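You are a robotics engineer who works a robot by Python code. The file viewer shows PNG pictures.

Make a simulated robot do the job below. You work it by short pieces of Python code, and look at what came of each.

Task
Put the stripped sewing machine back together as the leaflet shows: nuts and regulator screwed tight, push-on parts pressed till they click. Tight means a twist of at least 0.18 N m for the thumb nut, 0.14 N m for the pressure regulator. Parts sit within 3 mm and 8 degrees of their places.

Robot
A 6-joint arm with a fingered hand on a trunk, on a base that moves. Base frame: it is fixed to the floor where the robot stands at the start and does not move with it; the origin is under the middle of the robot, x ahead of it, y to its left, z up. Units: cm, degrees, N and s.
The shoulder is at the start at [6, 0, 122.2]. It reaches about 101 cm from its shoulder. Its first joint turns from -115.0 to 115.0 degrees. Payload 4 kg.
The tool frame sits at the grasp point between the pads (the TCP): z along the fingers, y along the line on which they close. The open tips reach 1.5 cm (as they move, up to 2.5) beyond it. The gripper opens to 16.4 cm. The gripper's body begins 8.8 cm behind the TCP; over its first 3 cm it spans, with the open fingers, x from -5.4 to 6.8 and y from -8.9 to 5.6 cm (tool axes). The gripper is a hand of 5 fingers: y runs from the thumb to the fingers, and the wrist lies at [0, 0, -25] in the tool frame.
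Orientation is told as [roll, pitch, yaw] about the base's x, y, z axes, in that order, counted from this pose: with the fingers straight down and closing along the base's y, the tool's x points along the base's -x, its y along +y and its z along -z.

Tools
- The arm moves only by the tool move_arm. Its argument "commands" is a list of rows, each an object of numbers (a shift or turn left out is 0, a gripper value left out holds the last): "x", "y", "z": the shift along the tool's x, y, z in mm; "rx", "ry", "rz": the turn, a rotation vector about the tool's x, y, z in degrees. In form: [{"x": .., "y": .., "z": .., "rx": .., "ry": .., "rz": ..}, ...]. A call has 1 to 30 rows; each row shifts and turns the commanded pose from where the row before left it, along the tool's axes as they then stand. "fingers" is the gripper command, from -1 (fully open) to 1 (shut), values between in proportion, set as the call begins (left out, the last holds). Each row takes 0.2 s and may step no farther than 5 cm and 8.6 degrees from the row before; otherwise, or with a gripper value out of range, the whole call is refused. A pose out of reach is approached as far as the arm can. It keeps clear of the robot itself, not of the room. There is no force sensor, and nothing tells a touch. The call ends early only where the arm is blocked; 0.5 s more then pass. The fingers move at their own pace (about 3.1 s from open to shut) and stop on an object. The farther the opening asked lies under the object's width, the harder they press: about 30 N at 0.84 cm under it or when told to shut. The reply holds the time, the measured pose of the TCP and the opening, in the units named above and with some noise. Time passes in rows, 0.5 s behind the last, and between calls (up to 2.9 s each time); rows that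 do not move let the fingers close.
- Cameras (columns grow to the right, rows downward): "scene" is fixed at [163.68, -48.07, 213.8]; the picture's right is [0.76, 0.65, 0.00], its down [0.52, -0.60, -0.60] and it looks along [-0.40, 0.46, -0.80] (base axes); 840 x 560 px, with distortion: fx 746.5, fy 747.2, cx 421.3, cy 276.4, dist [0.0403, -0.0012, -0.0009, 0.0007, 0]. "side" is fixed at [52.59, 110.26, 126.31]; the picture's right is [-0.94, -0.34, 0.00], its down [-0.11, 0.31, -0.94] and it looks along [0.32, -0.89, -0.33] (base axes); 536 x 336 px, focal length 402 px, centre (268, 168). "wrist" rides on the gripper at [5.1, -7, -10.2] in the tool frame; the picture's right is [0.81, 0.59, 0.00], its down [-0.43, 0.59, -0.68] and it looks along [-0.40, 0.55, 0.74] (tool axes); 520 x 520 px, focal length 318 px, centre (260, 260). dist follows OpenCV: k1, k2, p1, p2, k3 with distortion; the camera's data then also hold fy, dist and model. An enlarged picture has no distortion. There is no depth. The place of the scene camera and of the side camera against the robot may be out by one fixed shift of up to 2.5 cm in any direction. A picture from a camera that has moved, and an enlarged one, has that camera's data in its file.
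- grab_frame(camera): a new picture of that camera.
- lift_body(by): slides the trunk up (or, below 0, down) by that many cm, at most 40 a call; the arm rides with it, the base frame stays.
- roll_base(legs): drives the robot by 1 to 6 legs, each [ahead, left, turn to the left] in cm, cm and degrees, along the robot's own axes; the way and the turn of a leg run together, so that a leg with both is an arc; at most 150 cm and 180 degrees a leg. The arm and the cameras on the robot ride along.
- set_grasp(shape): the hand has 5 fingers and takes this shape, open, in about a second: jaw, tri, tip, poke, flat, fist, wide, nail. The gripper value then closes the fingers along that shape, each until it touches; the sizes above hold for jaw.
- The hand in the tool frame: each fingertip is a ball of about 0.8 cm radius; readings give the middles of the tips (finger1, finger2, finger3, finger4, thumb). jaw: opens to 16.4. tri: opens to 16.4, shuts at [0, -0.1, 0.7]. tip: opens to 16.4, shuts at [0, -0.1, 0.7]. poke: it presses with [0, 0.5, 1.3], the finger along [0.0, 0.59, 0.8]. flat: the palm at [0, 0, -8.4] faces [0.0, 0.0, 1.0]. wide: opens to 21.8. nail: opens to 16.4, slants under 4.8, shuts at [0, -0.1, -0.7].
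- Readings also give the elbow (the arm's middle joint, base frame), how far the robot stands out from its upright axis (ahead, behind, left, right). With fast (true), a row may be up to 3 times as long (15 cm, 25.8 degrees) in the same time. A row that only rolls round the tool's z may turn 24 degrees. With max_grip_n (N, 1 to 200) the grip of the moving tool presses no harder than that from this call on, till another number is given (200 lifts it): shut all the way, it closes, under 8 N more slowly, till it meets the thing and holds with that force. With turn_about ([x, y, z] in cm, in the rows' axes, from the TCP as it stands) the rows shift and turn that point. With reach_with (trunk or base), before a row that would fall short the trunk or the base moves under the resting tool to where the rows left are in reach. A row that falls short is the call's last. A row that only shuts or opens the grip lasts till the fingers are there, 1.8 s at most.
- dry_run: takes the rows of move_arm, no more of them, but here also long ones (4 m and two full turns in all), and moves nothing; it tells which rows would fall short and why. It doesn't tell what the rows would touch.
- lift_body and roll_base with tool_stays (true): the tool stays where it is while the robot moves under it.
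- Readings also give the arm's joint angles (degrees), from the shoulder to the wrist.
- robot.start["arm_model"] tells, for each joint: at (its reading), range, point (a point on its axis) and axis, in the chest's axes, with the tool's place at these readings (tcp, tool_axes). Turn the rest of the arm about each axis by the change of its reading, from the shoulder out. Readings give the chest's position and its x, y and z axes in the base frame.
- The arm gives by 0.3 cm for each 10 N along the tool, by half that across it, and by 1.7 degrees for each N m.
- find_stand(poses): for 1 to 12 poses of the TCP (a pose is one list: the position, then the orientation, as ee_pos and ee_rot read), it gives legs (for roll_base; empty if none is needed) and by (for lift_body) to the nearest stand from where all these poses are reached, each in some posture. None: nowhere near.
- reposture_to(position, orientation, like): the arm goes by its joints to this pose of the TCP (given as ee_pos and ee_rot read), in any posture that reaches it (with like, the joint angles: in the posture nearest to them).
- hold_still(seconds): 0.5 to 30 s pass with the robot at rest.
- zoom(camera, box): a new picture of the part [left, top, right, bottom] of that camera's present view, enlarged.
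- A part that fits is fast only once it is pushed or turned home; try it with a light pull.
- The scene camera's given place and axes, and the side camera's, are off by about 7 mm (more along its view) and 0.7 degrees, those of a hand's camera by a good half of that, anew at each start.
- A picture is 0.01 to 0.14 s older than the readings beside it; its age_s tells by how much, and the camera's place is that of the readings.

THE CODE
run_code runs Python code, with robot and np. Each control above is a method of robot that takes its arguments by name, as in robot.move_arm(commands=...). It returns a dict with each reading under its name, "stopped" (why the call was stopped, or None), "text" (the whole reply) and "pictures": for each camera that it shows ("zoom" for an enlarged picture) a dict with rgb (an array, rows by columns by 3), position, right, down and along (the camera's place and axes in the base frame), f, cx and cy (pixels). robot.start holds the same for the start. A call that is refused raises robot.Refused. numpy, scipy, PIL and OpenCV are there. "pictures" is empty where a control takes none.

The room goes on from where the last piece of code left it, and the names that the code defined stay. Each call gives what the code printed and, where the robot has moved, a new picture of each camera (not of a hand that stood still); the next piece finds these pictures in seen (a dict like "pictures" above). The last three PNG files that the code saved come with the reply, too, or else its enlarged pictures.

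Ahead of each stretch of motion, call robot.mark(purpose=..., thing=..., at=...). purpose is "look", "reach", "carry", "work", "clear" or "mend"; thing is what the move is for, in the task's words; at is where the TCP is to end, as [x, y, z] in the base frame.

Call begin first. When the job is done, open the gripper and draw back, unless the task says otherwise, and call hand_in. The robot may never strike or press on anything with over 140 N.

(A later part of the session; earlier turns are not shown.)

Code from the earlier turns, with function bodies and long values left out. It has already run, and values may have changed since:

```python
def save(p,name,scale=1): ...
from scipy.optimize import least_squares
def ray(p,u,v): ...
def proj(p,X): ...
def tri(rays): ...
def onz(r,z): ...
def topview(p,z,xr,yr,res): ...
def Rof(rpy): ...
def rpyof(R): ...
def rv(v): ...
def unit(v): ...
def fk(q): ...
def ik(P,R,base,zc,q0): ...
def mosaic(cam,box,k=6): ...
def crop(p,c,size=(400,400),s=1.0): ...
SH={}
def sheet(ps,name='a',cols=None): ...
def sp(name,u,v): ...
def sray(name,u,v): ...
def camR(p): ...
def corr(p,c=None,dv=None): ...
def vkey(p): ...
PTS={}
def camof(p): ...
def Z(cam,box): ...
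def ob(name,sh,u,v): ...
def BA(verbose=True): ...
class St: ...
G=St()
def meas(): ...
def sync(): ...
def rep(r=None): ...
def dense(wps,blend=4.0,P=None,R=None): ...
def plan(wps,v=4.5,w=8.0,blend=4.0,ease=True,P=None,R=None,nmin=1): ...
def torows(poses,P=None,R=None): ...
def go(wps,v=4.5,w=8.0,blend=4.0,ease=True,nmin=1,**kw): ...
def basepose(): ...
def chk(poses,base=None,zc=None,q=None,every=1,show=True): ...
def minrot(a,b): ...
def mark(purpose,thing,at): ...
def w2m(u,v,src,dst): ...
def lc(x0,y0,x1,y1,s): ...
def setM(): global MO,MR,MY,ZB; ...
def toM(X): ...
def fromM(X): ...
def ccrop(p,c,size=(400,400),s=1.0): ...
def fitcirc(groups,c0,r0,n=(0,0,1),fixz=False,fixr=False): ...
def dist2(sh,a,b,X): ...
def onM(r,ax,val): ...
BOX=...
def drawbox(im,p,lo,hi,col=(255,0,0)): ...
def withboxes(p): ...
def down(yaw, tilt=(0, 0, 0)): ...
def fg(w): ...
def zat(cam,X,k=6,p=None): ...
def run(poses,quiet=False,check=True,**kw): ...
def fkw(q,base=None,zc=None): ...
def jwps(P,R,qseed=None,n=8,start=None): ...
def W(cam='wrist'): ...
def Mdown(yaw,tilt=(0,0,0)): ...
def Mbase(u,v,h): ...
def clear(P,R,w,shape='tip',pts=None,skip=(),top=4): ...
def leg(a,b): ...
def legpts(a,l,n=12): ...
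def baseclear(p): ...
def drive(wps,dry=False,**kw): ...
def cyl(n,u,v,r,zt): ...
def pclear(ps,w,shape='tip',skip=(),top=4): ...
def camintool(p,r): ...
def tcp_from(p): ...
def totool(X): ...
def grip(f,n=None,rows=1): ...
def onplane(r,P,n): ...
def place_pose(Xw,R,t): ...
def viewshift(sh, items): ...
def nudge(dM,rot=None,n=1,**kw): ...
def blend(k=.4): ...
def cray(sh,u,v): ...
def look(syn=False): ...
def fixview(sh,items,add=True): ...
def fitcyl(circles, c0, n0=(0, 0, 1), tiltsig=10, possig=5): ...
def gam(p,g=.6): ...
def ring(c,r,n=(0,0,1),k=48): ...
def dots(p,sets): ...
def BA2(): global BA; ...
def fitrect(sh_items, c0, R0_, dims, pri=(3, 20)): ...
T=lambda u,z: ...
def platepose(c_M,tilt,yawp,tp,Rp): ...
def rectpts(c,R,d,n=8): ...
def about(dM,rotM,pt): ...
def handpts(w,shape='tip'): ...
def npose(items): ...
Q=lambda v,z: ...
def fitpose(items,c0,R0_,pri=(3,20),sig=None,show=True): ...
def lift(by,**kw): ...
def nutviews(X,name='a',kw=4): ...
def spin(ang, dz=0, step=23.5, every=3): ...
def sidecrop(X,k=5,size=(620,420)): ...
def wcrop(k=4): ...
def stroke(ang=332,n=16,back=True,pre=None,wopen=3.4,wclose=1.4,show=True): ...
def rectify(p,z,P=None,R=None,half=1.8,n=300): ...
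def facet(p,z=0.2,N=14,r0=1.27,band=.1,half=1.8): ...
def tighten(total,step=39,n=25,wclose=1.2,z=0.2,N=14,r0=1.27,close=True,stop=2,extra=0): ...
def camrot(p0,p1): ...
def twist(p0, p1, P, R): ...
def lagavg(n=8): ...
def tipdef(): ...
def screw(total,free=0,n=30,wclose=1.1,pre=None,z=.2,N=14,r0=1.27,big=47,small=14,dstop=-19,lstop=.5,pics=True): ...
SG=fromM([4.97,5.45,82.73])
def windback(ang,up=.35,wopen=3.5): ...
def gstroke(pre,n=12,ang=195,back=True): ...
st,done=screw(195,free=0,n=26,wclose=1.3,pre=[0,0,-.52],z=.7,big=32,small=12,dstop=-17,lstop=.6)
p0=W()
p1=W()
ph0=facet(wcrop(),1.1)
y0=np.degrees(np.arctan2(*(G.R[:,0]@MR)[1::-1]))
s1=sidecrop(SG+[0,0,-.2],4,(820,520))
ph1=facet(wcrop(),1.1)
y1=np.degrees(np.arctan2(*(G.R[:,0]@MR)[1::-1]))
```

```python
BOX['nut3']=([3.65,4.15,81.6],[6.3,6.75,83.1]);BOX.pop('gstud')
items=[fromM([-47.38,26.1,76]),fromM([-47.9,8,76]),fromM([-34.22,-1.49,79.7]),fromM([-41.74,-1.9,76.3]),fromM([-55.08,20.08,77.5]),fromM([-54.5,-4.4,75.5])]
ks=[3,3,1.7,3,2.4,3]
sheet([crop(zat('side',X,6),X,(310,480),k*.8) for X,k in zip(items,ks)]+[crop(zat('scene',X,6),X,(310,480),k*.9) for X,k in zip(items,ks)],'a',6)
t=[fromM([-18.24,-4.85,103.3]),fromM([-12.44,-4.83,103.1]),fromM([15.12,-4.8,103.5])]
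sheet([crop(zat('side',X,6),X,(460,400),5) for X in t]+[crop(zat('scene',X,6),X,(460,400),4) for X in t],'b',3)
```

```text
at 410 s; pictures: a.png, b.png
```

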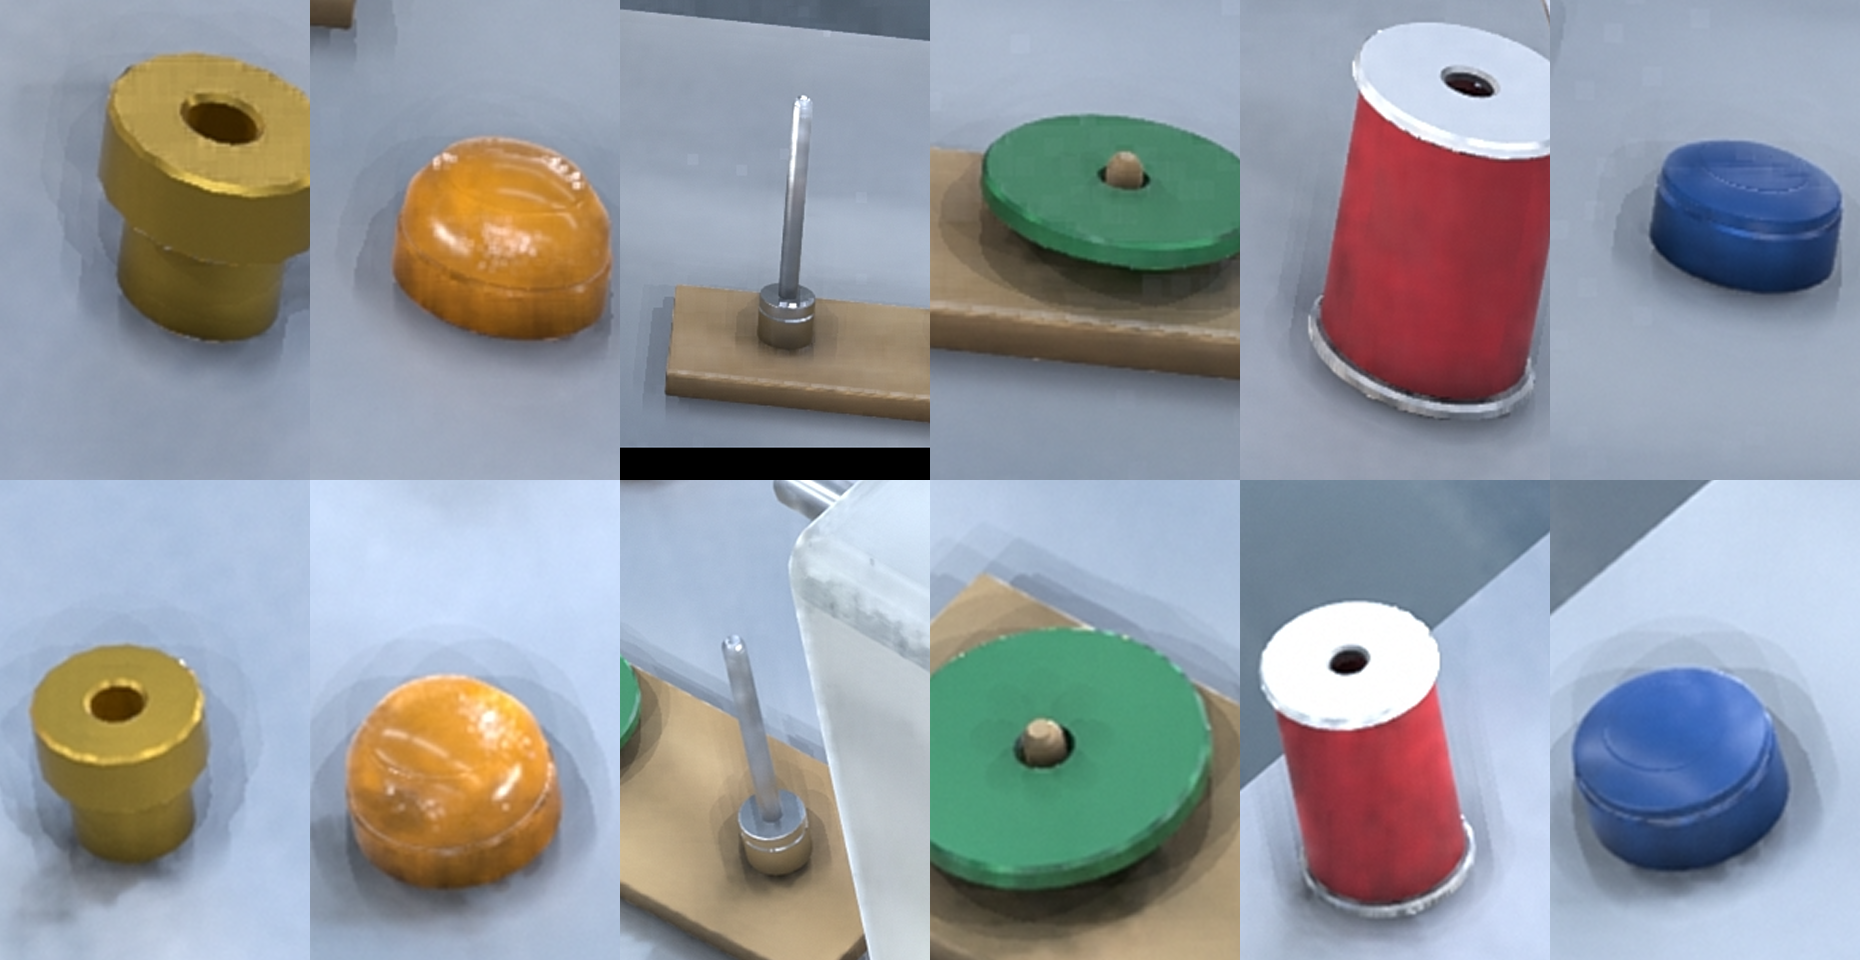

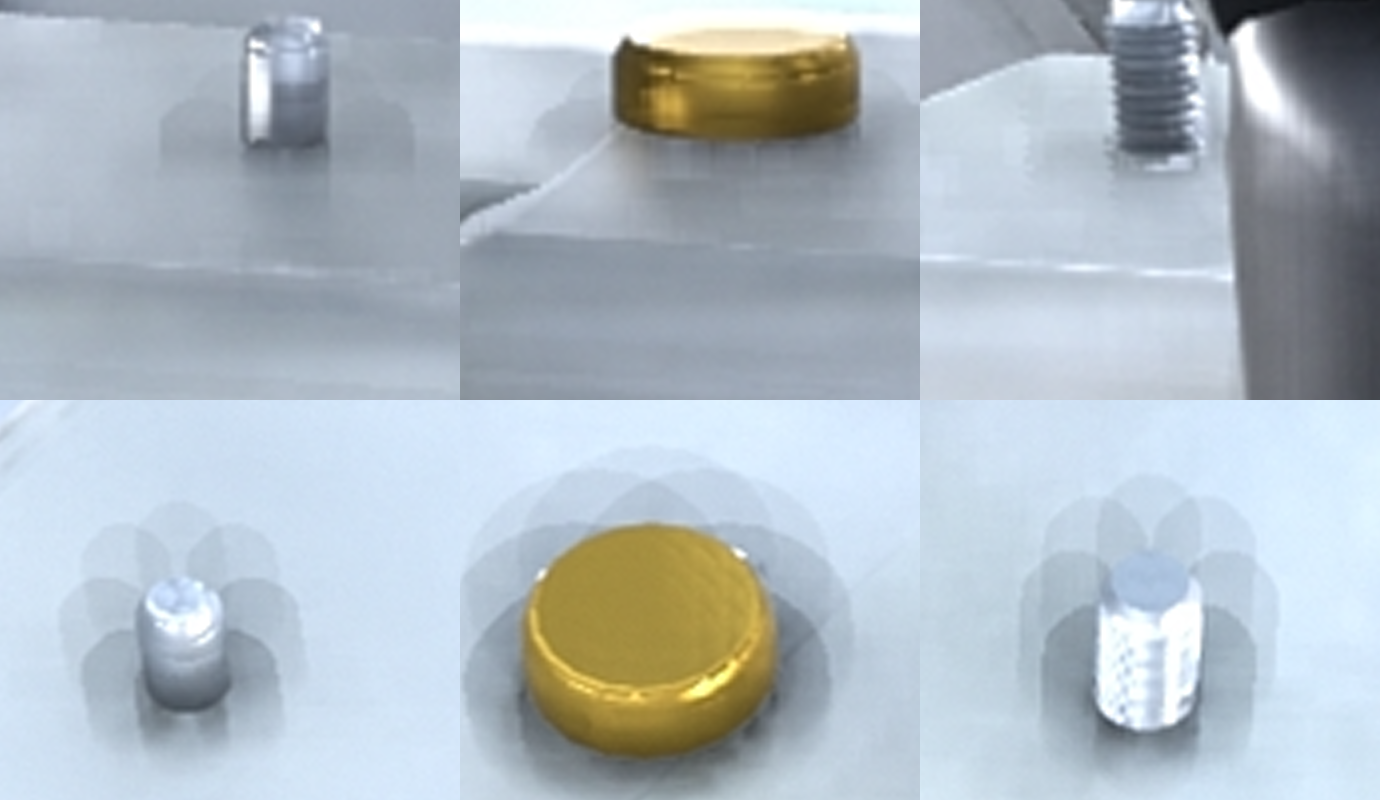

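```python
def fc(name,groups,c0,r0,**kw):
    c,r,e=fitcirc(groups,c0,r0,**kw);print(name,toM(c),r,e);return c,r
print('reg top',toM(tri([cray('a',222,118),cray('a',118,701)])[0]))
fc('reg flange bot',[('a',[(98,168),(130,222),(200,256),(280,260),(35,755),(70,797),(130,811),(190,790),(208,745)])],fromM([-47.4,26.1,76.2]),1.5)
fc('reg bot',[('a',[(117,280),(150,322),(220,340),(275,315),(76,828),(100,852),(140,861),(185,842),(194,820)])],fromM([-47.4,26.1,74.8]),1.0)
oc,_=fc('orange bot',[('a',[(393,272),(420,308),(480,332),(550,338),(608,315),(352,835),(385,874),(445,888),(520,870),(560,822)])],fromM([-47.9,8,74.8]),1.7)
fc('orange shoulder',[('a',[(398,228),(430,265),(490,288),(560,290),(608,268),(350,800),(385,838),(440,851),(515,832),(552,790)])],fromM([-47.9,8,75.8]),1.7)
print('orange top',toM(tri([cray('a',508,178),cray('a',443,735)])[0]))
print('pin top',toM(tri([cray('a',803,97),cray('a',734,640)])[0]),'pin base top',toM(tri([cray('a',788,295),cray('a',772,817)])[0]))
fc('pin bot',[('a',[(758,335),(785,349),(814,338),(744,855),(775,875),(810,850)])],fromM([-34.2,-1.5,75.6]),.8)
fc('felt top',[('a',[(982,170),(1030,125),(1100,114),(1190,130),(1030,226),(1120,250),(1220,244),(1000,633),(1090,629),(1180,672),(1212,750),(1170,828),(1060,874),(960,868)])],fromM([-41.7,-1.9,76.8]),2.2)
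fc('felt bot',[('a',[(982,190),(1030,243),(1120,268),(1220,262),(1175,845),(1060,887),(960,880)])],fromM([-41.7,-1.9,76.4]),2.2)
fc('spool top',[('a',[(1353,65),(1380,32),(1440,23),(1520,42),(1400,122),(1500,148),(1261,665),(1300,612),(1360,601),(1425,625),(1440,660),(1400,710),(1330,722)])],fromM([-55.1,20.1,80.1]),1.7)
fc('blue bot',[('a',[(1650,243),(1690,278),(1770,292),(1835,268),(1590,830),(1640,865),(1710,866),(1775,830),(1790,790)])],fromM([-54.5,-4.4,74.8]),1.6)
print('blue top',toM(tri([cray('a',1752,172),cray('a',1668,727)])[0]))
print('stud sp',toM(tri([cray('b',288,32),cray('b',180,596)])[0]),toM(tri([cray('b',286,140),cray('b',187,680)])[0]))
fc('boss top',[('b',[(630,42),(740,27),(845,42),(740,55),(535,605),(640,523),(760,605),(650,690)])],fromM([-12.44,-4.83,103.4]),1.0)
fc('boss bot',[('b',[(615,118),(740,140),(858,120),(526,665),(580,738),(650,758),(730,735),(775,665)])],fromM([-12.44,-4.83,102.8]),1.0)
```

```text
reg top [-47.38  26.08  77.53]
reg flange bot [-47.42  26.08  76.44] 1.408 0.077
reg bot [-47.38  26.11  74.91] 0.964 0.064
orange bot [-47.89   8.26  74.93] 1.643 0.06
orange shoulder [-47.83   8.28  75.74] 1.599 0.045
orange top [-47.78   8.22  76.72]
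pin top [-34.23  -1.51  83.84] pin base top [-34.23  -1.57  77.08]
pin bot [-34.29  -1.56  75.67] 0.85 0.047
felt top [-41.79  -1.94  76.8 ] 2.46 0.078
felt bot [-41.71  -1.89  76.41] 2.379 0.057
spool top [-55.13  20.09  80.15] 1.783 0.079
blue bot [-54.43  -4.2   74.88] 1.499 0.074
blue top [-54.41  -4.18  76.42]
stud sp [-18.29  -4.79 103.75] [-18.27  -4.87 102.82]
boss top [-12.48  -4.8  103.46] 0.908 0.094
boss bot [-12.47  -4.84 102.83] 1.027 0.047
at 410 s; pictures: none, as the robot has not moved
```

```python
cyl('spool',-55.1,20.1,1.8,80.2);cyl('orange',-47.87,8.25,1.65,76.8);cyl('felt',-41.75,-1.92,2.45,77.2);cyl('pin',-34.25,-1.53,.85,83.85);cyl('bluecap',-54.42,-4.2,1.5,76.45)
BOX['fplate']=([-31.3,20.4,74.7],[-20.6,33.3,78]);BOX['boss']=([-13.5,-5.85,102.8],[-11.45,-3.8,103.5]);BOX['spstud']=([-18.6,-5.15,102.8],[-17.95,-4.5,103.8]);BOX.pop('regul')
RT=fromM([-47.38,26.09,77.53]);Pn=np.r_[RT[:2],77.68];Rn=Mdown(40)
ps=plan([(G.P+MR@[-.2,.8,2],G.R,1),(fromM([2,12,90]),Mdown(-45),4),(fromM([-38,24,89]),Mdown(25),6),(Pn+[0,0,6],Rn,2),(Pn+[0,0,2.6],Rn)],v=4.6,w=8.4)
assert pclear(ps+[(Pn,Rn)],4.8,'jaw',top=6,skip=('table',))>.3
mark('reach','pressure regulator',Pn);run(ps,fingers=fg(4.6));look()
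sheet([G.w,zat('wrist',RT,4,G.w)],'c')
```

```text
17 rows, ikerr 0.00 q end [ 52.  47.   0. 101.  -0.  33. -94.] min [-12.  19.   0. 101.  -0.  33. -94.] max [ 52.  47.   0. 125.  -0.  39.  65.] [(1.15, 'spool', 'f4', 16), (1.61, 'tstud', 'palm', 0), (1.88, 'nut3', 'f2', 0), (1.96, 'nut3', 'f1', 0), (2.0, 'head', 'f1', 0), (2.2, 'arm', 'f2', 0)]
t 414.3 pos [49.76 43.3  80.34] rot [0.0, -0.1, -135.1] w 4.62 err [ 0.06 -0.2   0.06] [-0.07  0.07 -0.3 ] q [51.8, 42.9, 0.0, 102.2, 0.1, 34.7, -93.4] stop None
  true M [-47.48  25.98  80.08] z-axis [-0.003, -0.001, -1.0] yaw 39.8 dev [-0.1  -0.11 -0.2 ] [-0.07  0.15 -0.18] w 4.62
at 414 s; pictures: scene, wrist, side, c.png
```

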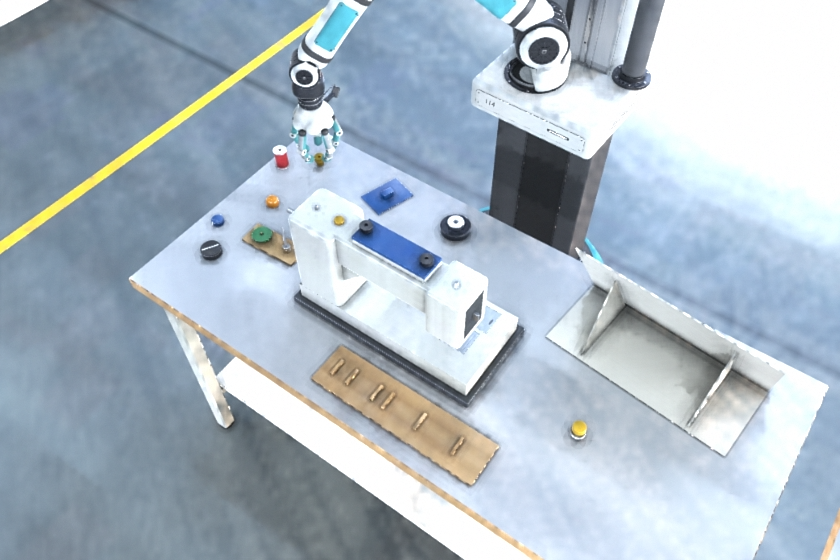

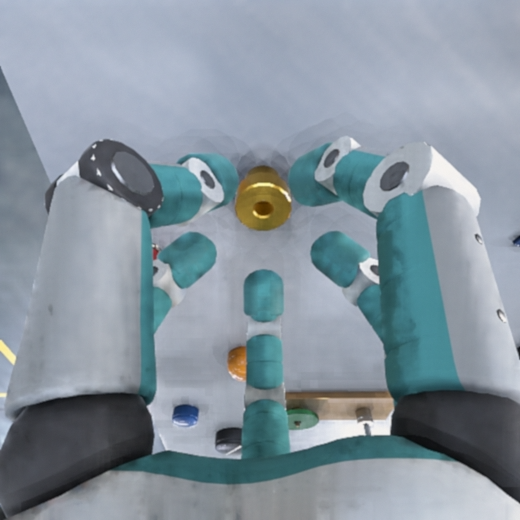

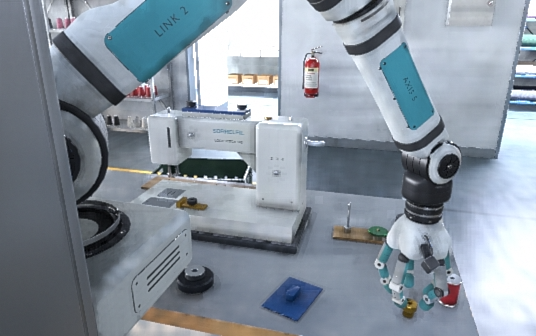

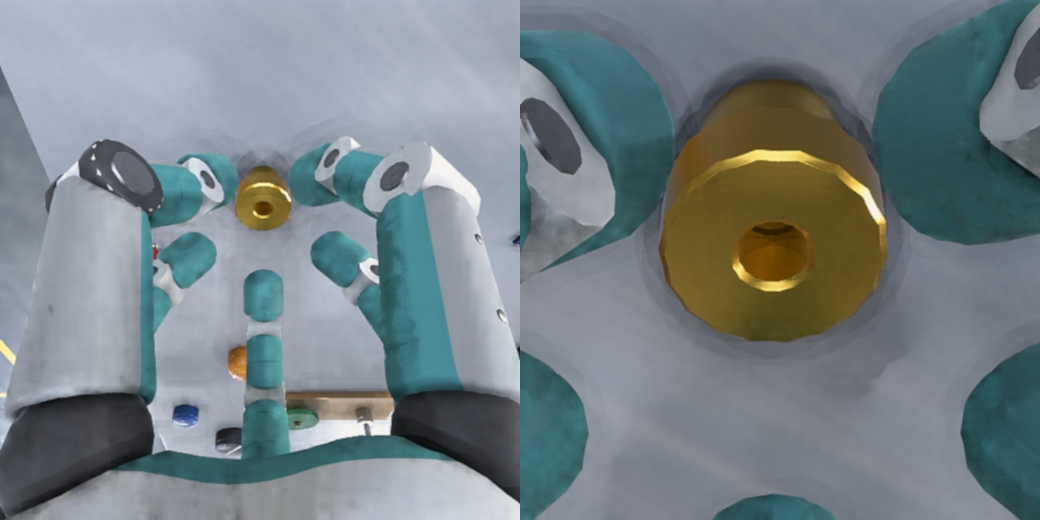

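```python
def topfit(sh,uvs,z0,r):
    c,r_,e=fitcirc([(sh,uvs)],np.r_[G.aP[:2],z0],r,fixr=True);return c
X=onz(cray('c',774,257),77.53);print(toM(X),toM(RT),toM(X)-toM(G.aP))
d=(X-G.aP)*[1,1,0]*.6+(RT-G.P)*[1,1,0]*.4
Pn=G.P+d+[0,0,-2.6]
go([(Pn+[0,0,1.2],Rn,.8),(Pn,Rn)],v=1.5,quiet=True)
grip(fg(1.8),12,rows=3);look();w0=wcrop()
SRg=PTS['studReg'].copy();Ph=np.r_[SRg[:2],107.6];Rh=Mdown(183)
ps=plan([(G.P+[0,0,7],Rn,3),(fromM([-25,18,104]),Mdown(85),10),(fromM([8,4,113]),Mdown(160),7),(Ph+[0,0,4],Rh,2.5),(Ph,Rh)],v=4.6,w=8.4)
assert pclear(ps,2.6,'jaw',top=4,skip=('table','reg'))>.5
pclear([(np.r_[SRg[:2],105.8],Mdown(y)) for y in np.arange(183,-150,-8.)],3.7,'jaw',top=4,skip=('reg',))
mark('carry','pressure regulator',Ph);run(ps);look();print(G.r['fingertips'])
nutviews(SRg+[0,0,.7])
```

```text
[-47.46  26.13  77.53] [-47.38  26.09  77.53] [ 0.02  0.15 -2.55]
  w 3.0 [[1.76, -0.58, 0.51], [1.22, 1.61, 0.42], [-1.23, 1.59, 0.47], [-1.96, -0.64, 0.51], [0.06, -1.87, 0.48]] None 416.5
  true M [-47.23  26.24  77.55] z-axis [0.001, -0.0, -1.0] yaw 39.7 dev [ 0.14  0.06 -0.13] [-0.03 -0.04 -0.28] w 3.0
22 rows, ikerr 0.00 q end [ -19.   39.    0.   64.   -0.   77. -166.] min [ -19.    7.    0.   62.   -0.   35. -166.] max [ 52.  43.   0. 116.  -0.  80. -93.] [(1.72, 'nut2', 'f1', 21), (2.78, 'spool', 'f4', 0), (2.78, 'tray', 'f1', 21), (2.8, 'nut2', 'f2', 21)]
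42 rows, ikerr 0.00 q end [-19.  40.   0.  65.  -0.  75. 162.] min [ -19.   40.    0.   65.   -0.   75. -166.] max [-19.  40.   0.  65.  -0.  75. 162.] [(0.15, 'nut2', 'f1', 3), (0.15, 'nut2', 'f2', 39), (0.15, 'nut2', 'f3', 30), (0.15, 'nut2', 'f4', 21)]
t 422.1 pos [114.96  18.21 107.52] rot [0.1, 0.1, 8.3] w 1.85 err [ 0.22 -0.2  -0.08] [0.08 0.11 0.1 ] q [-19.2, 39.0, 0.0, 64.0, 0.0, 76.9, -165.6] stop None
  true M [ 15.25  -4.94 107.39] z-axis [-0.004, 0.001, -1.0] yaw -176.9 dev [ 0.13 -0.14 -0.21] [0.06 0.22 0.08] w 1.85
[[1.56, -0.53, 0.69], [1.06, 1.36, 0.67], [-1.04, 1.45, 0.69], [-1.67, -0.52, 0.58], [0.04, -1.74, 0.63]]
at 422 s; pictures: scene, wrist, side, a.png
```

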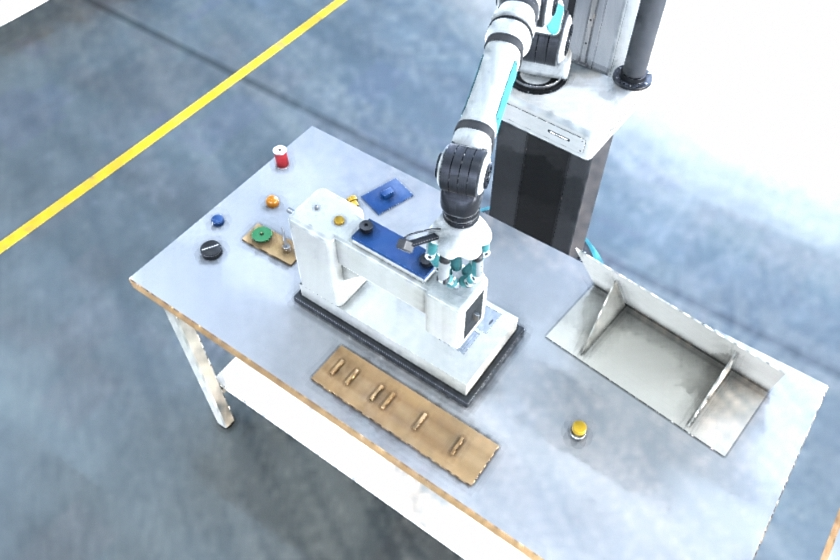

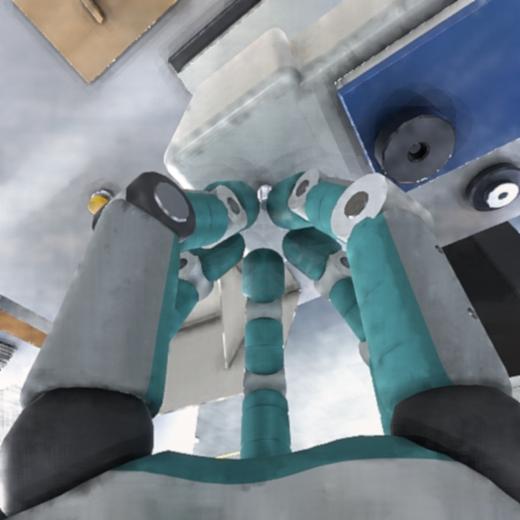

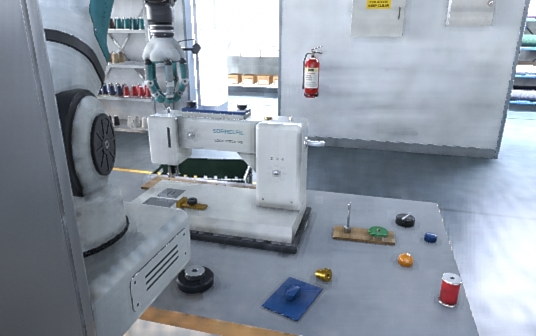

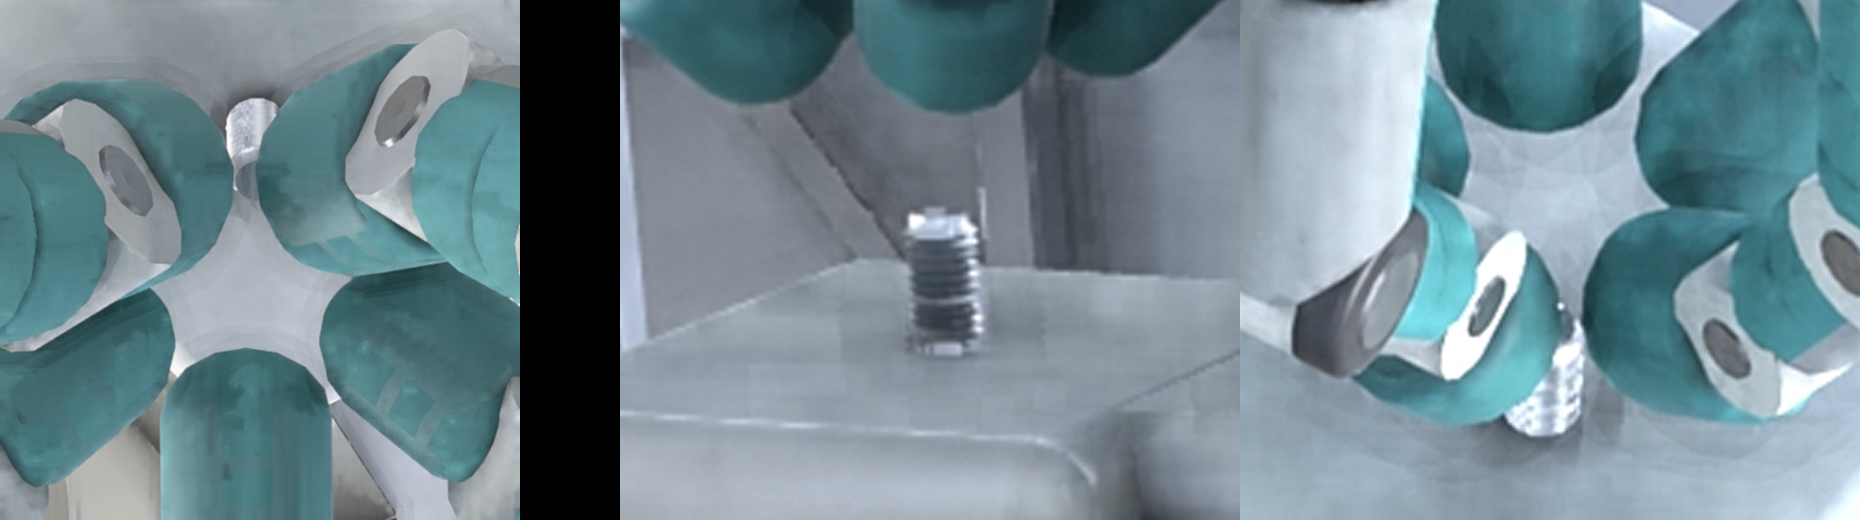

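```python
si_=dict(robot.grab_frame(camera='side')['pictures']['side'],cam='side');sc=dict(robot.grab_frame(camera='scene')['pictures']['scene'],cam='scene');sheet([si_,sc],'c')
X0=onz(cray('c',323,274),76.0);print(toM(X0))
sheet([w0,crop(zat('side',X0,6),X0,(620,520),3),crop(zat('scene',X0,6),X0,(620,520),3)],'a')
F0=fromM([-26,27,75.1]);fp=np.array([PTS['fp%d'%i] for i in(1,2,3,4)])
sheet([dots(zat('side',F0,5),[fp]),dots(zat('scene',F0,6),[fp])],'b')
```

```text
[-30.7   18.99  76.  ]
at 422 s; pictures: c.png, a.png, b.png
```

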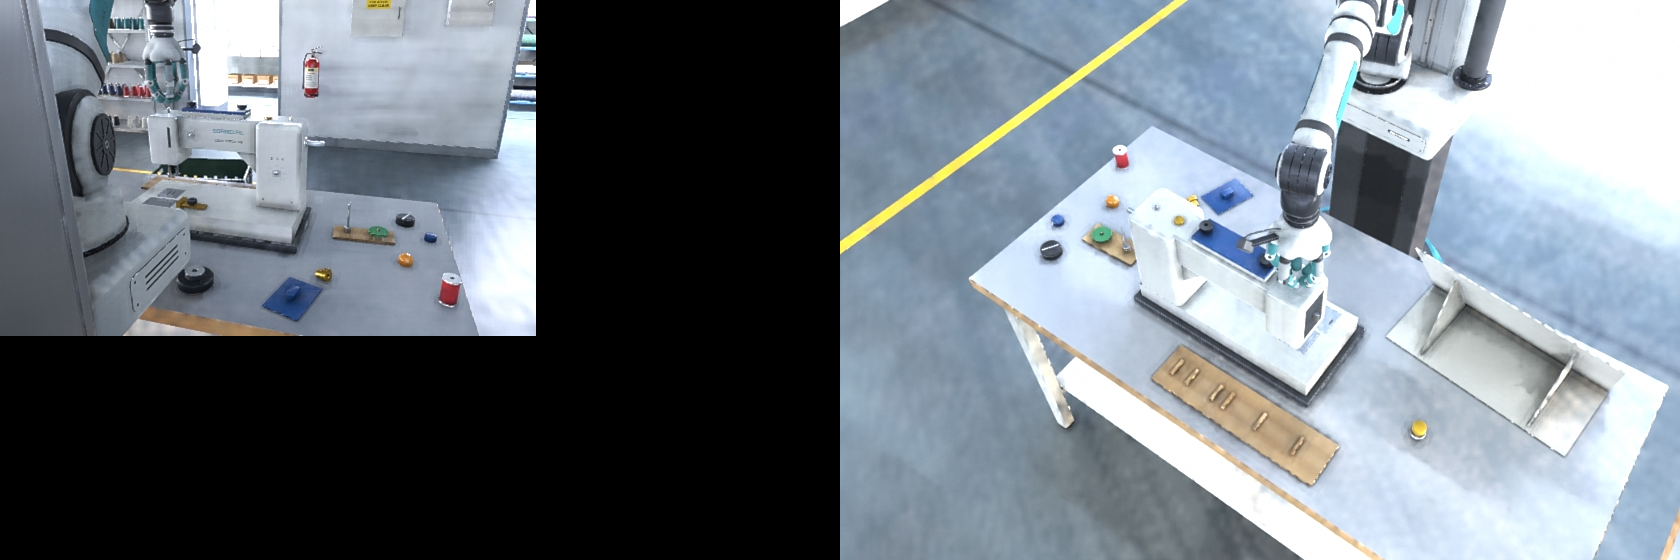

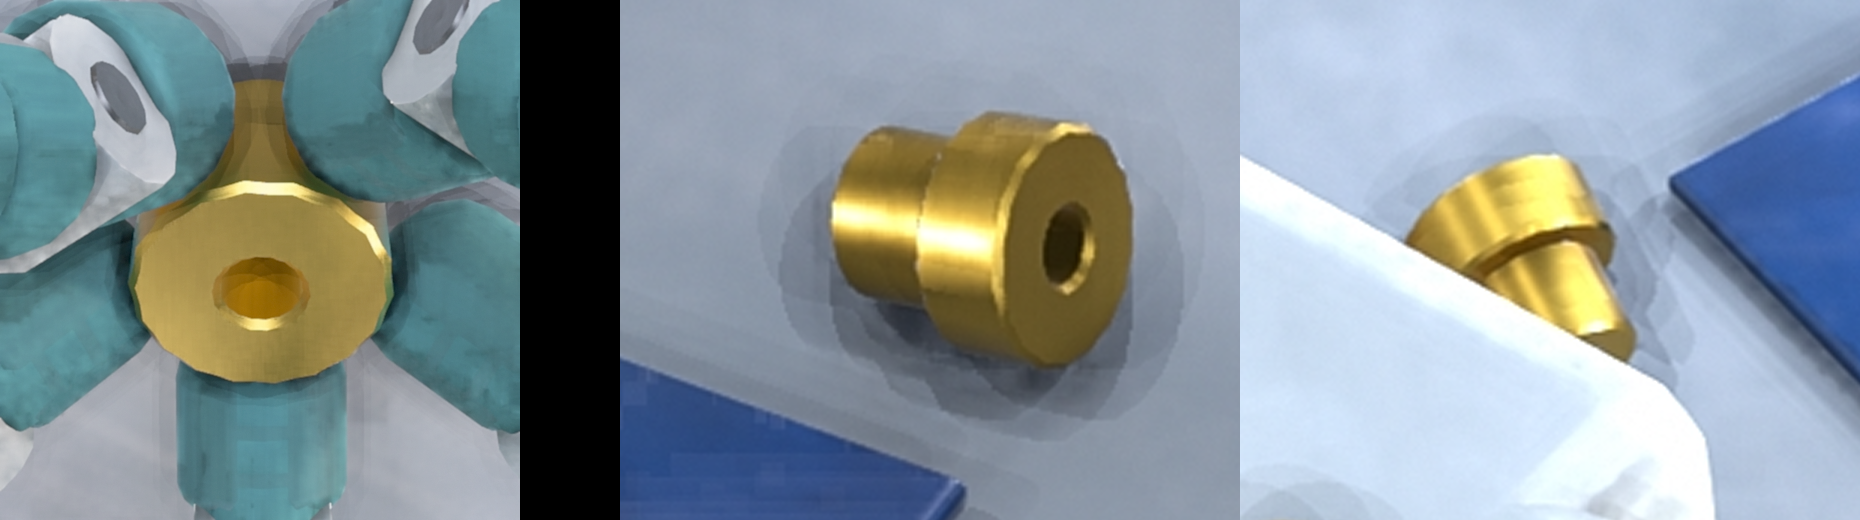

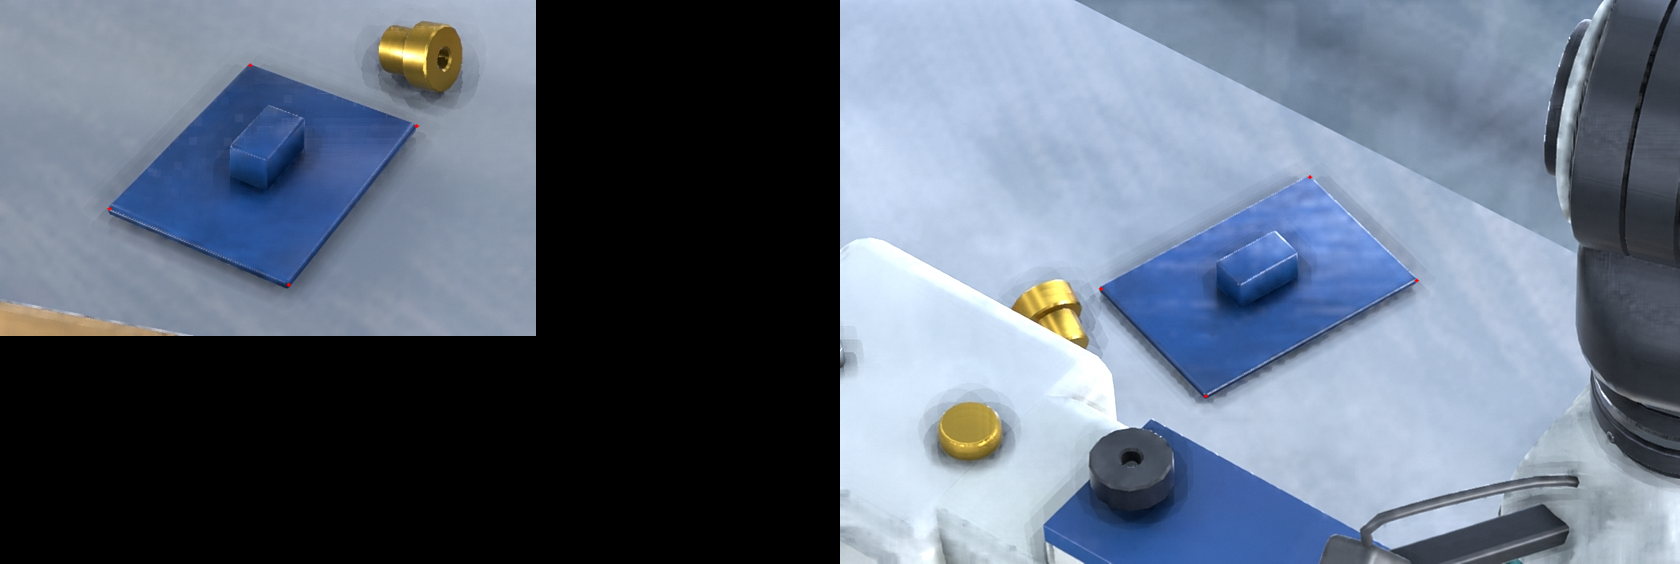

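```python
def circdist(o,d,c,a,r):
    e1=unit(np.cross(a,[.13,.21,.97]));e2=np.cross(a,e1);t=np.linspace(0,2*np.pi,721)
    X=c+r*(np.outer(np.cos(t),e1)+np.outer(np.sin(t),e2))-o;E=X-np.outer(X@d,d);k=np.argmin((E*E).sum(1)[:-1])
    tt=np.cross(a,X[k]+o-c);tt=unit(tt-d*(tt@d));nrm=np.cross(d,tt);return E[k]@nrm
def fitaxis(items,c0,a0,pri=(3,1.),pts=(),show=True):
    # items: (sheet,[uv..],s,r): circle of radius r at c+s*a ; pts: (sheet,uv,s)
    rs=[(cray(sh,*uv),s,r) for sh,uvs,s,r in items for uv in uvs];ps=[(cray(sh,*uv),s) for sh,uv,s in pts]
    a0=unit(a0);e1=unit(np.cross(a0,[.13,.21,.97]));e2=np.cross(a0,e1)
    def f(x):
        a=unit(a0+x[3]*e1+x[4]*e2)
        return np.r_[[circdist(o,d,x[:3]+s*a,a,r)/.02 for (o,d),s,r in rs],np.ravel([np.cross(x[:3]+s*a-o,d)/.02 for (o,d),s in ps]),(x[:3]-c0)/np.array(pri[0]),x[3:]/pri[1]]
    s=least_squares(f,np.r_[c0,0,0],diff_step=None,x_scale=[1,1,1,.3,.3],loss='soft_l1',f_scale=2);a=unit(a0+s.x[3]*e1+s.x[4]*e2);am=a@MR
    if show: print('  axis c',toM(s.x[:3]),'dir',am.round(3).tolist(),'azim %.1f elev %.1f'%(np.degrees(np.arctan2(am[1],am[0])),np.degrees(np.arcsin(am[2]))),'res %.3f'%(np.abs(s.fun[:-5]).max()*.02))
    return s.x[:3],a
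it=[('a',[(1133,225),(1122,165),(1082,128),(1125,285),(1095,340),(1055,365),(1005,240),(1030,160),(1012,320)],0,1.33),
('a',[(832,215),(845,160),(878,128),(842,268),(868,296),(1634,335),(1622,358)],-2.75,.97),('a',[(918,250),(935,170),(975,118),(935,315),(1612,228),(1606,262),(1560,238),(1505,258)],-1.15,1.38),
('a',[(1410,238),(1445,195),(1500,165),(1555,156)],-.05,1.38)]
cR,aR_=fitaxis(it,X0+MR@[-.7,.7,.2],MR@[-.65,.72,.24],pts=[('a',(1068,247),0)])
def circ(c,a,r,n=40):
    e1=unit(np.cross(a,[.13,.21,.97]));e2=np.cross(a,e1);t=np.linspace(0,2*np.pi,n,endpoint=False);return c+r*(np.outer(np.cos(t),e1)+np.outer(np.sin(t),e2))
cs=[circ(cR,aR_,1.38),circ(cR-1.15*aR_,aR_,1.38),circ(cR-2.78*aR_,aR_,.97)];print([c[:,2].min().round(2) for c in cs])
ps_=SH['a'][0];sheet([dots(ps_[1],cs),dots(ps_[2],cs)],'b')
```

```text
axis c [-31.97  19.87  76.47] dir [-0.864, 0.425, 0.271] azim 153.8 elev 15.7 res 0.210
[np.float64(75.14), np.float64(74.83), np.float64(74.78)]
at 422 s; pictures: b.png
```

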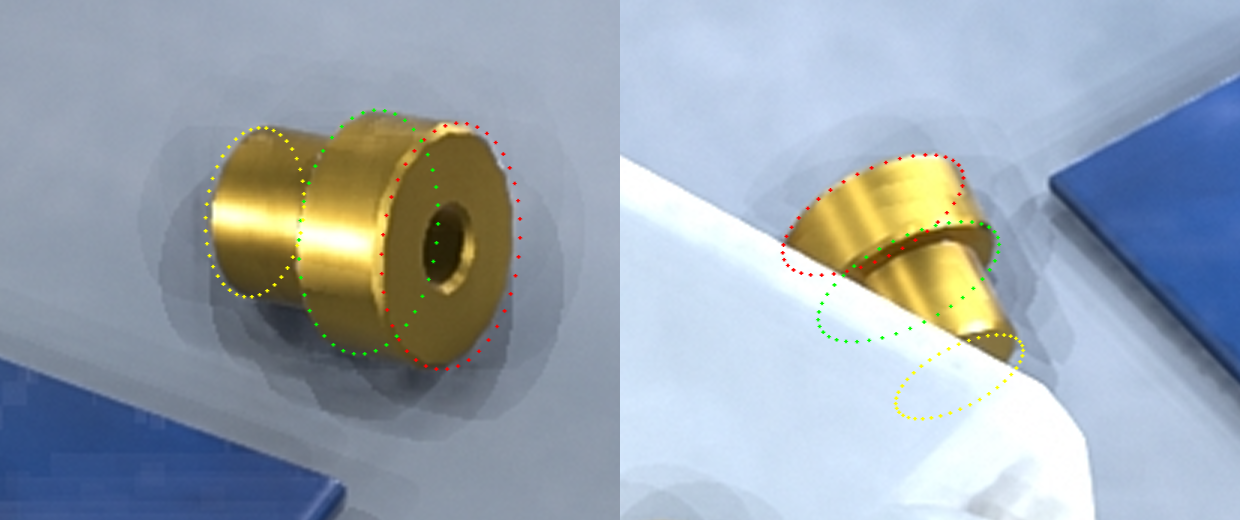

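```python
def rigframe(c,a):
    h=unit(a*[1,1,0]);e=np.arcsin(a[2]);up=np.array([0,0,1.]);nrm=-np.sin(e)*h+np.cos(e)*up
    piv=c-2.78*a-.97*nrm;return h,np.degrees(e),piv
h_,e_,piv=rigframe(cR,aR_);h_=MR@rv([0,0,152.5])[:,0];piv[2]=74.76;print(toM(piv),e_)
n_=np.cross([0,0,1],h_)
Rp=rv(-n_*20)@Mdown(152.5-180+54);print((Rp[:,2]@MR).round(2))
rw=4.5;tipT=np.array([rw*np.cos(np.radians(54)),rw*np.sin(np.radians(54)),.64])
def ball(e,s0=.12,rho=.8,e0=14.5):
    s=s0+rho*np.radians(e-e0);a=np.radians(e);up=np.array([0,0,1.])
    return piv+(1.95+rho)*(-np.sin(a)*h_+np.cos(a)*up)+s*(np.cos(a)*h_+np.sin(a)*up)
def tcpfor(B): return B+[0,0,.2]-Rp@tipT
Ph=tcpfor(ball(14.5)+[0,0,1.0])
ps=plan([(G.P+MR@[0,1,4],G.R,2),(fromM([5,10,110]),Mdown(130),8),(Ph+MR@[2,0,12],Rp,6),(Ph,Rp)],v=4.6,w=14)
pclear(ps+[(tcpfor(ball(e)),Rp) for e in(15,40,65,90)],7.4,'jaw',top=6)
mark('mend','pressure regulator',Ph);run(ps,fast=True,fingers=fg(2*rw-1.6));look();print(G.r['fingertips'])
Xr=piv+[0,0,1.6]
def rviews(): sheet([zat('wrist',Xr,2.6,G.w),crop(zat('side',Xr,6),Xr,(700,520),2.6),crop(zat('scene',Xr,6),Xr,(600,520),2.6)],'a')
rviews()
```

```text
[-29.81  18.8   74.76] 15.718207163731025
[-0.3   0.16 -0.94]
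22 rows, ikerr 0.00 q end [ 22.  41.   0. 115. -41.  32. -14.] min [ -19.    6.    0.   64.  -41.   32. -165.] max [ 25.  41.   0. 122.  -0.  79. -14.] [(-1.84, 'fplate', 'f1', 21), (0.4, 'table', 'f2', 21), (0.88, 'fplate', 'f2', 18), (0.88, 'fplate', 'thumb', 21), (1.46, 'table', 'f1', 21), (1.46, 'table', 'f3', 21)]
t 426.2 pos [64.97 38.99 80.66] rot [-16.5, -11.5, -146.8] w 7.47 err [ 0.29 -0.15 -0.13] [ 0.13 -0.03 -0.2 ] q [24.9, 37.7, 0.0, 115.7, -38.6, 33.1, -19.1] stop None
  true M [-32.73  20.25  80.7 ] z-axis [-0.302, 0.161, -0.94] yaw 28.0 dev [ 0.13 -0.14 -0.09] [ 0.14 -0.05 -0.22] w 7.47
[[4.33, -1.42, 0.69], [2.66, 3.62, 0.56], [-2.59, 3.56, 0.69], [-4.34, -1.39, 0.6], [0.08, -4.49, 0.56]]
at 426 s; pictures: scene, wrist, side
```

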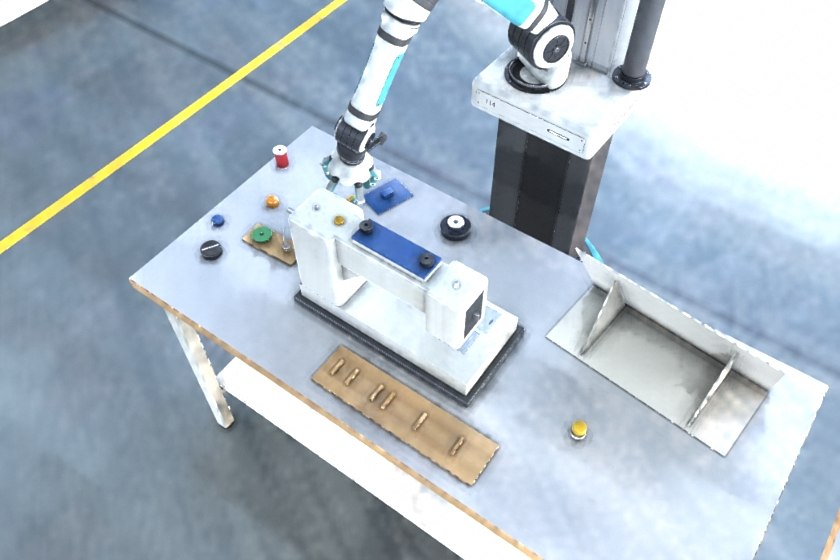

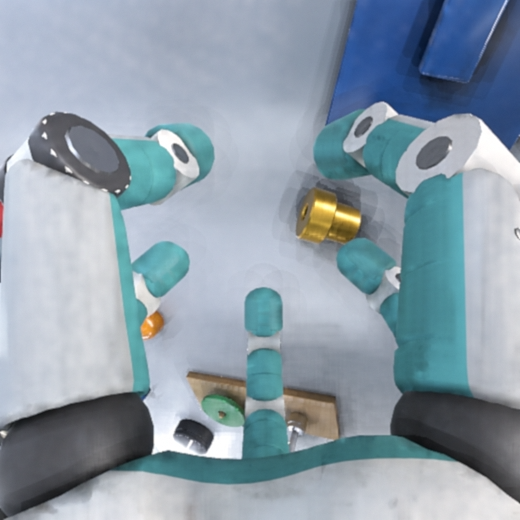

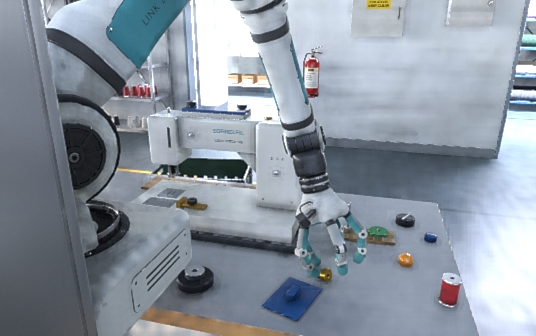

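```python
def rviews(): sheet([zat('wrist',Xr+[0,0,.5],3.2,G.w),crop(zat('side',Xr,6),Xr+[0,0,.5],(620,520),2.6),crop(zat('scene',Xr,6),Xr,(600,520),2.6)],'a')
rviews()
B=G.aP+G.aR@np.array(G.r['fingertips'][1]);print('ball (reading)',toM(B),'plan',toM(ball(14.5)+[0,0,1]))
sheet([dots(p,cs+[B[None],(B-[0,0,.2])[None]]) for p in SH['a'][0]],'b')
```

```text
ball (reading) [-29.15  18.4   78.64] plan [-29.3   18.54  78.45]
at 426 s; pictures: a.png, b.png
```

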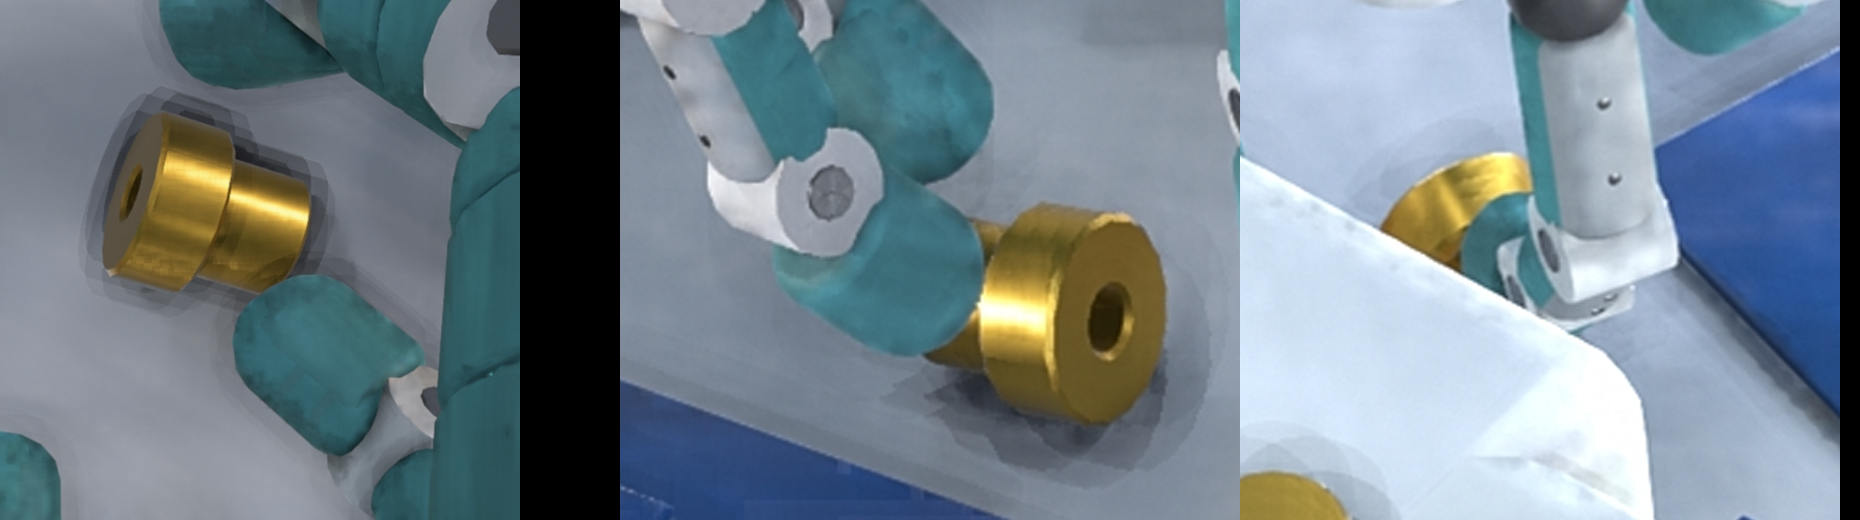

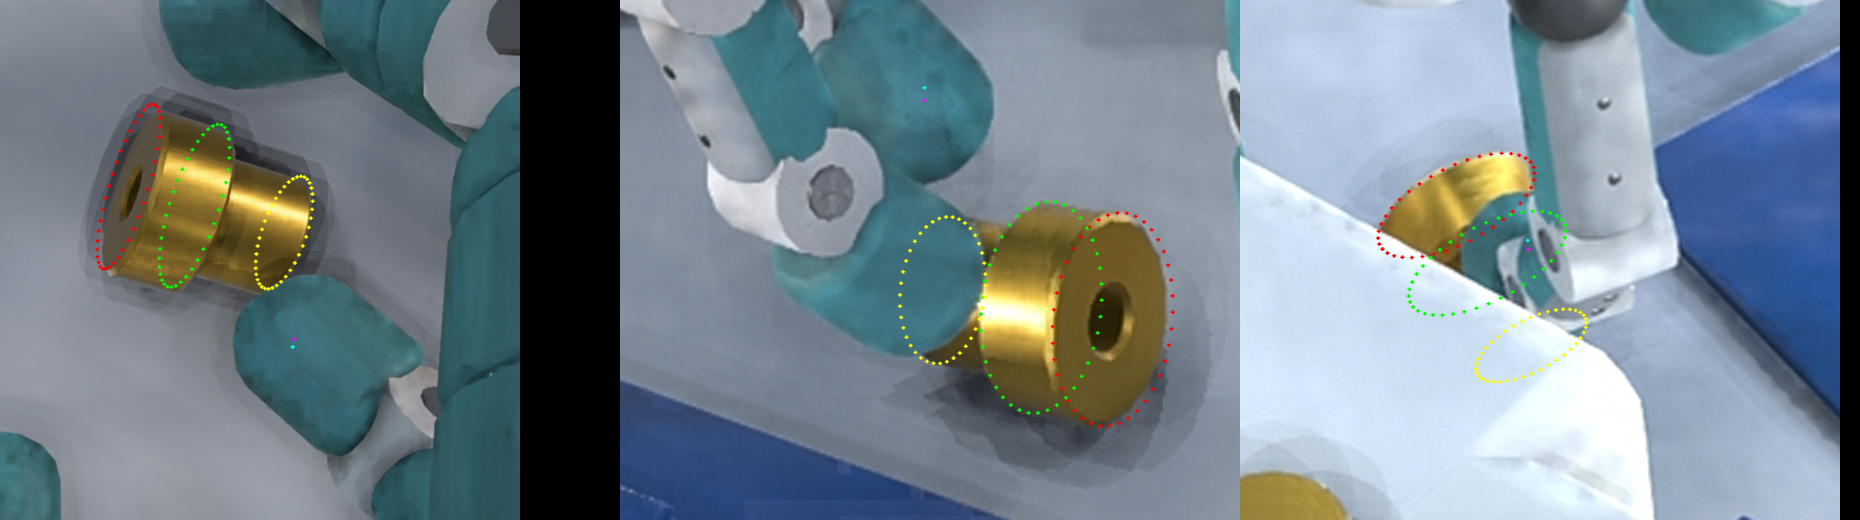

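```python
import inspect
look();rviews()
print(toM(Xr),toM(piv),tipT,G.r['fingertips'])
for e in (14.5,25,35,45,55,62,70): print(e,toM(ball(e)),toM(tcpfor(ball(e))))
print(toM(G.P))
```

```text
true M [-32.73  20.25  80.7 ] z-axis [-0.302, 0.161, -0.94] yaw 28.0 dev [ 0.13 -0.14 -0.09] [ 0.14 -0.05 -0.22] w 7.47
[-29.81  18.8   76.36] [-29.81  18.8   74.76] [2.65 3.64 0.64] [[4.33, -1.42, 0.69], [2.66, 3.62, 0.56], [-2.59, 3.56, 0.69], [-4.34, -1.39, 0.6], [0.08, -4.49, 0.56]]
14.5 [-29.3   18.54  77.45] [-32.86  20.39  79.79]
25 [-28.99  18.38  77.37] [-32.55  20.23  79.71]
35 [-28.7   18.23  77.25] [-32.26  20.08  79.59]
45 [-28.43  18.08  77.09] [-31.98  19.93  79.43]
55 [-28.16  17.94  76.9 ] [-31.72  19.79  79.24]
62 [-27.98  17.85  76.74] [-31.54  19.7   79.08]
70 [-27.79  17.75  76.54] [-31.34  19.6   78.88]
[-32.86  20.39  80.79]
at 426 s; pictures: a.png
```

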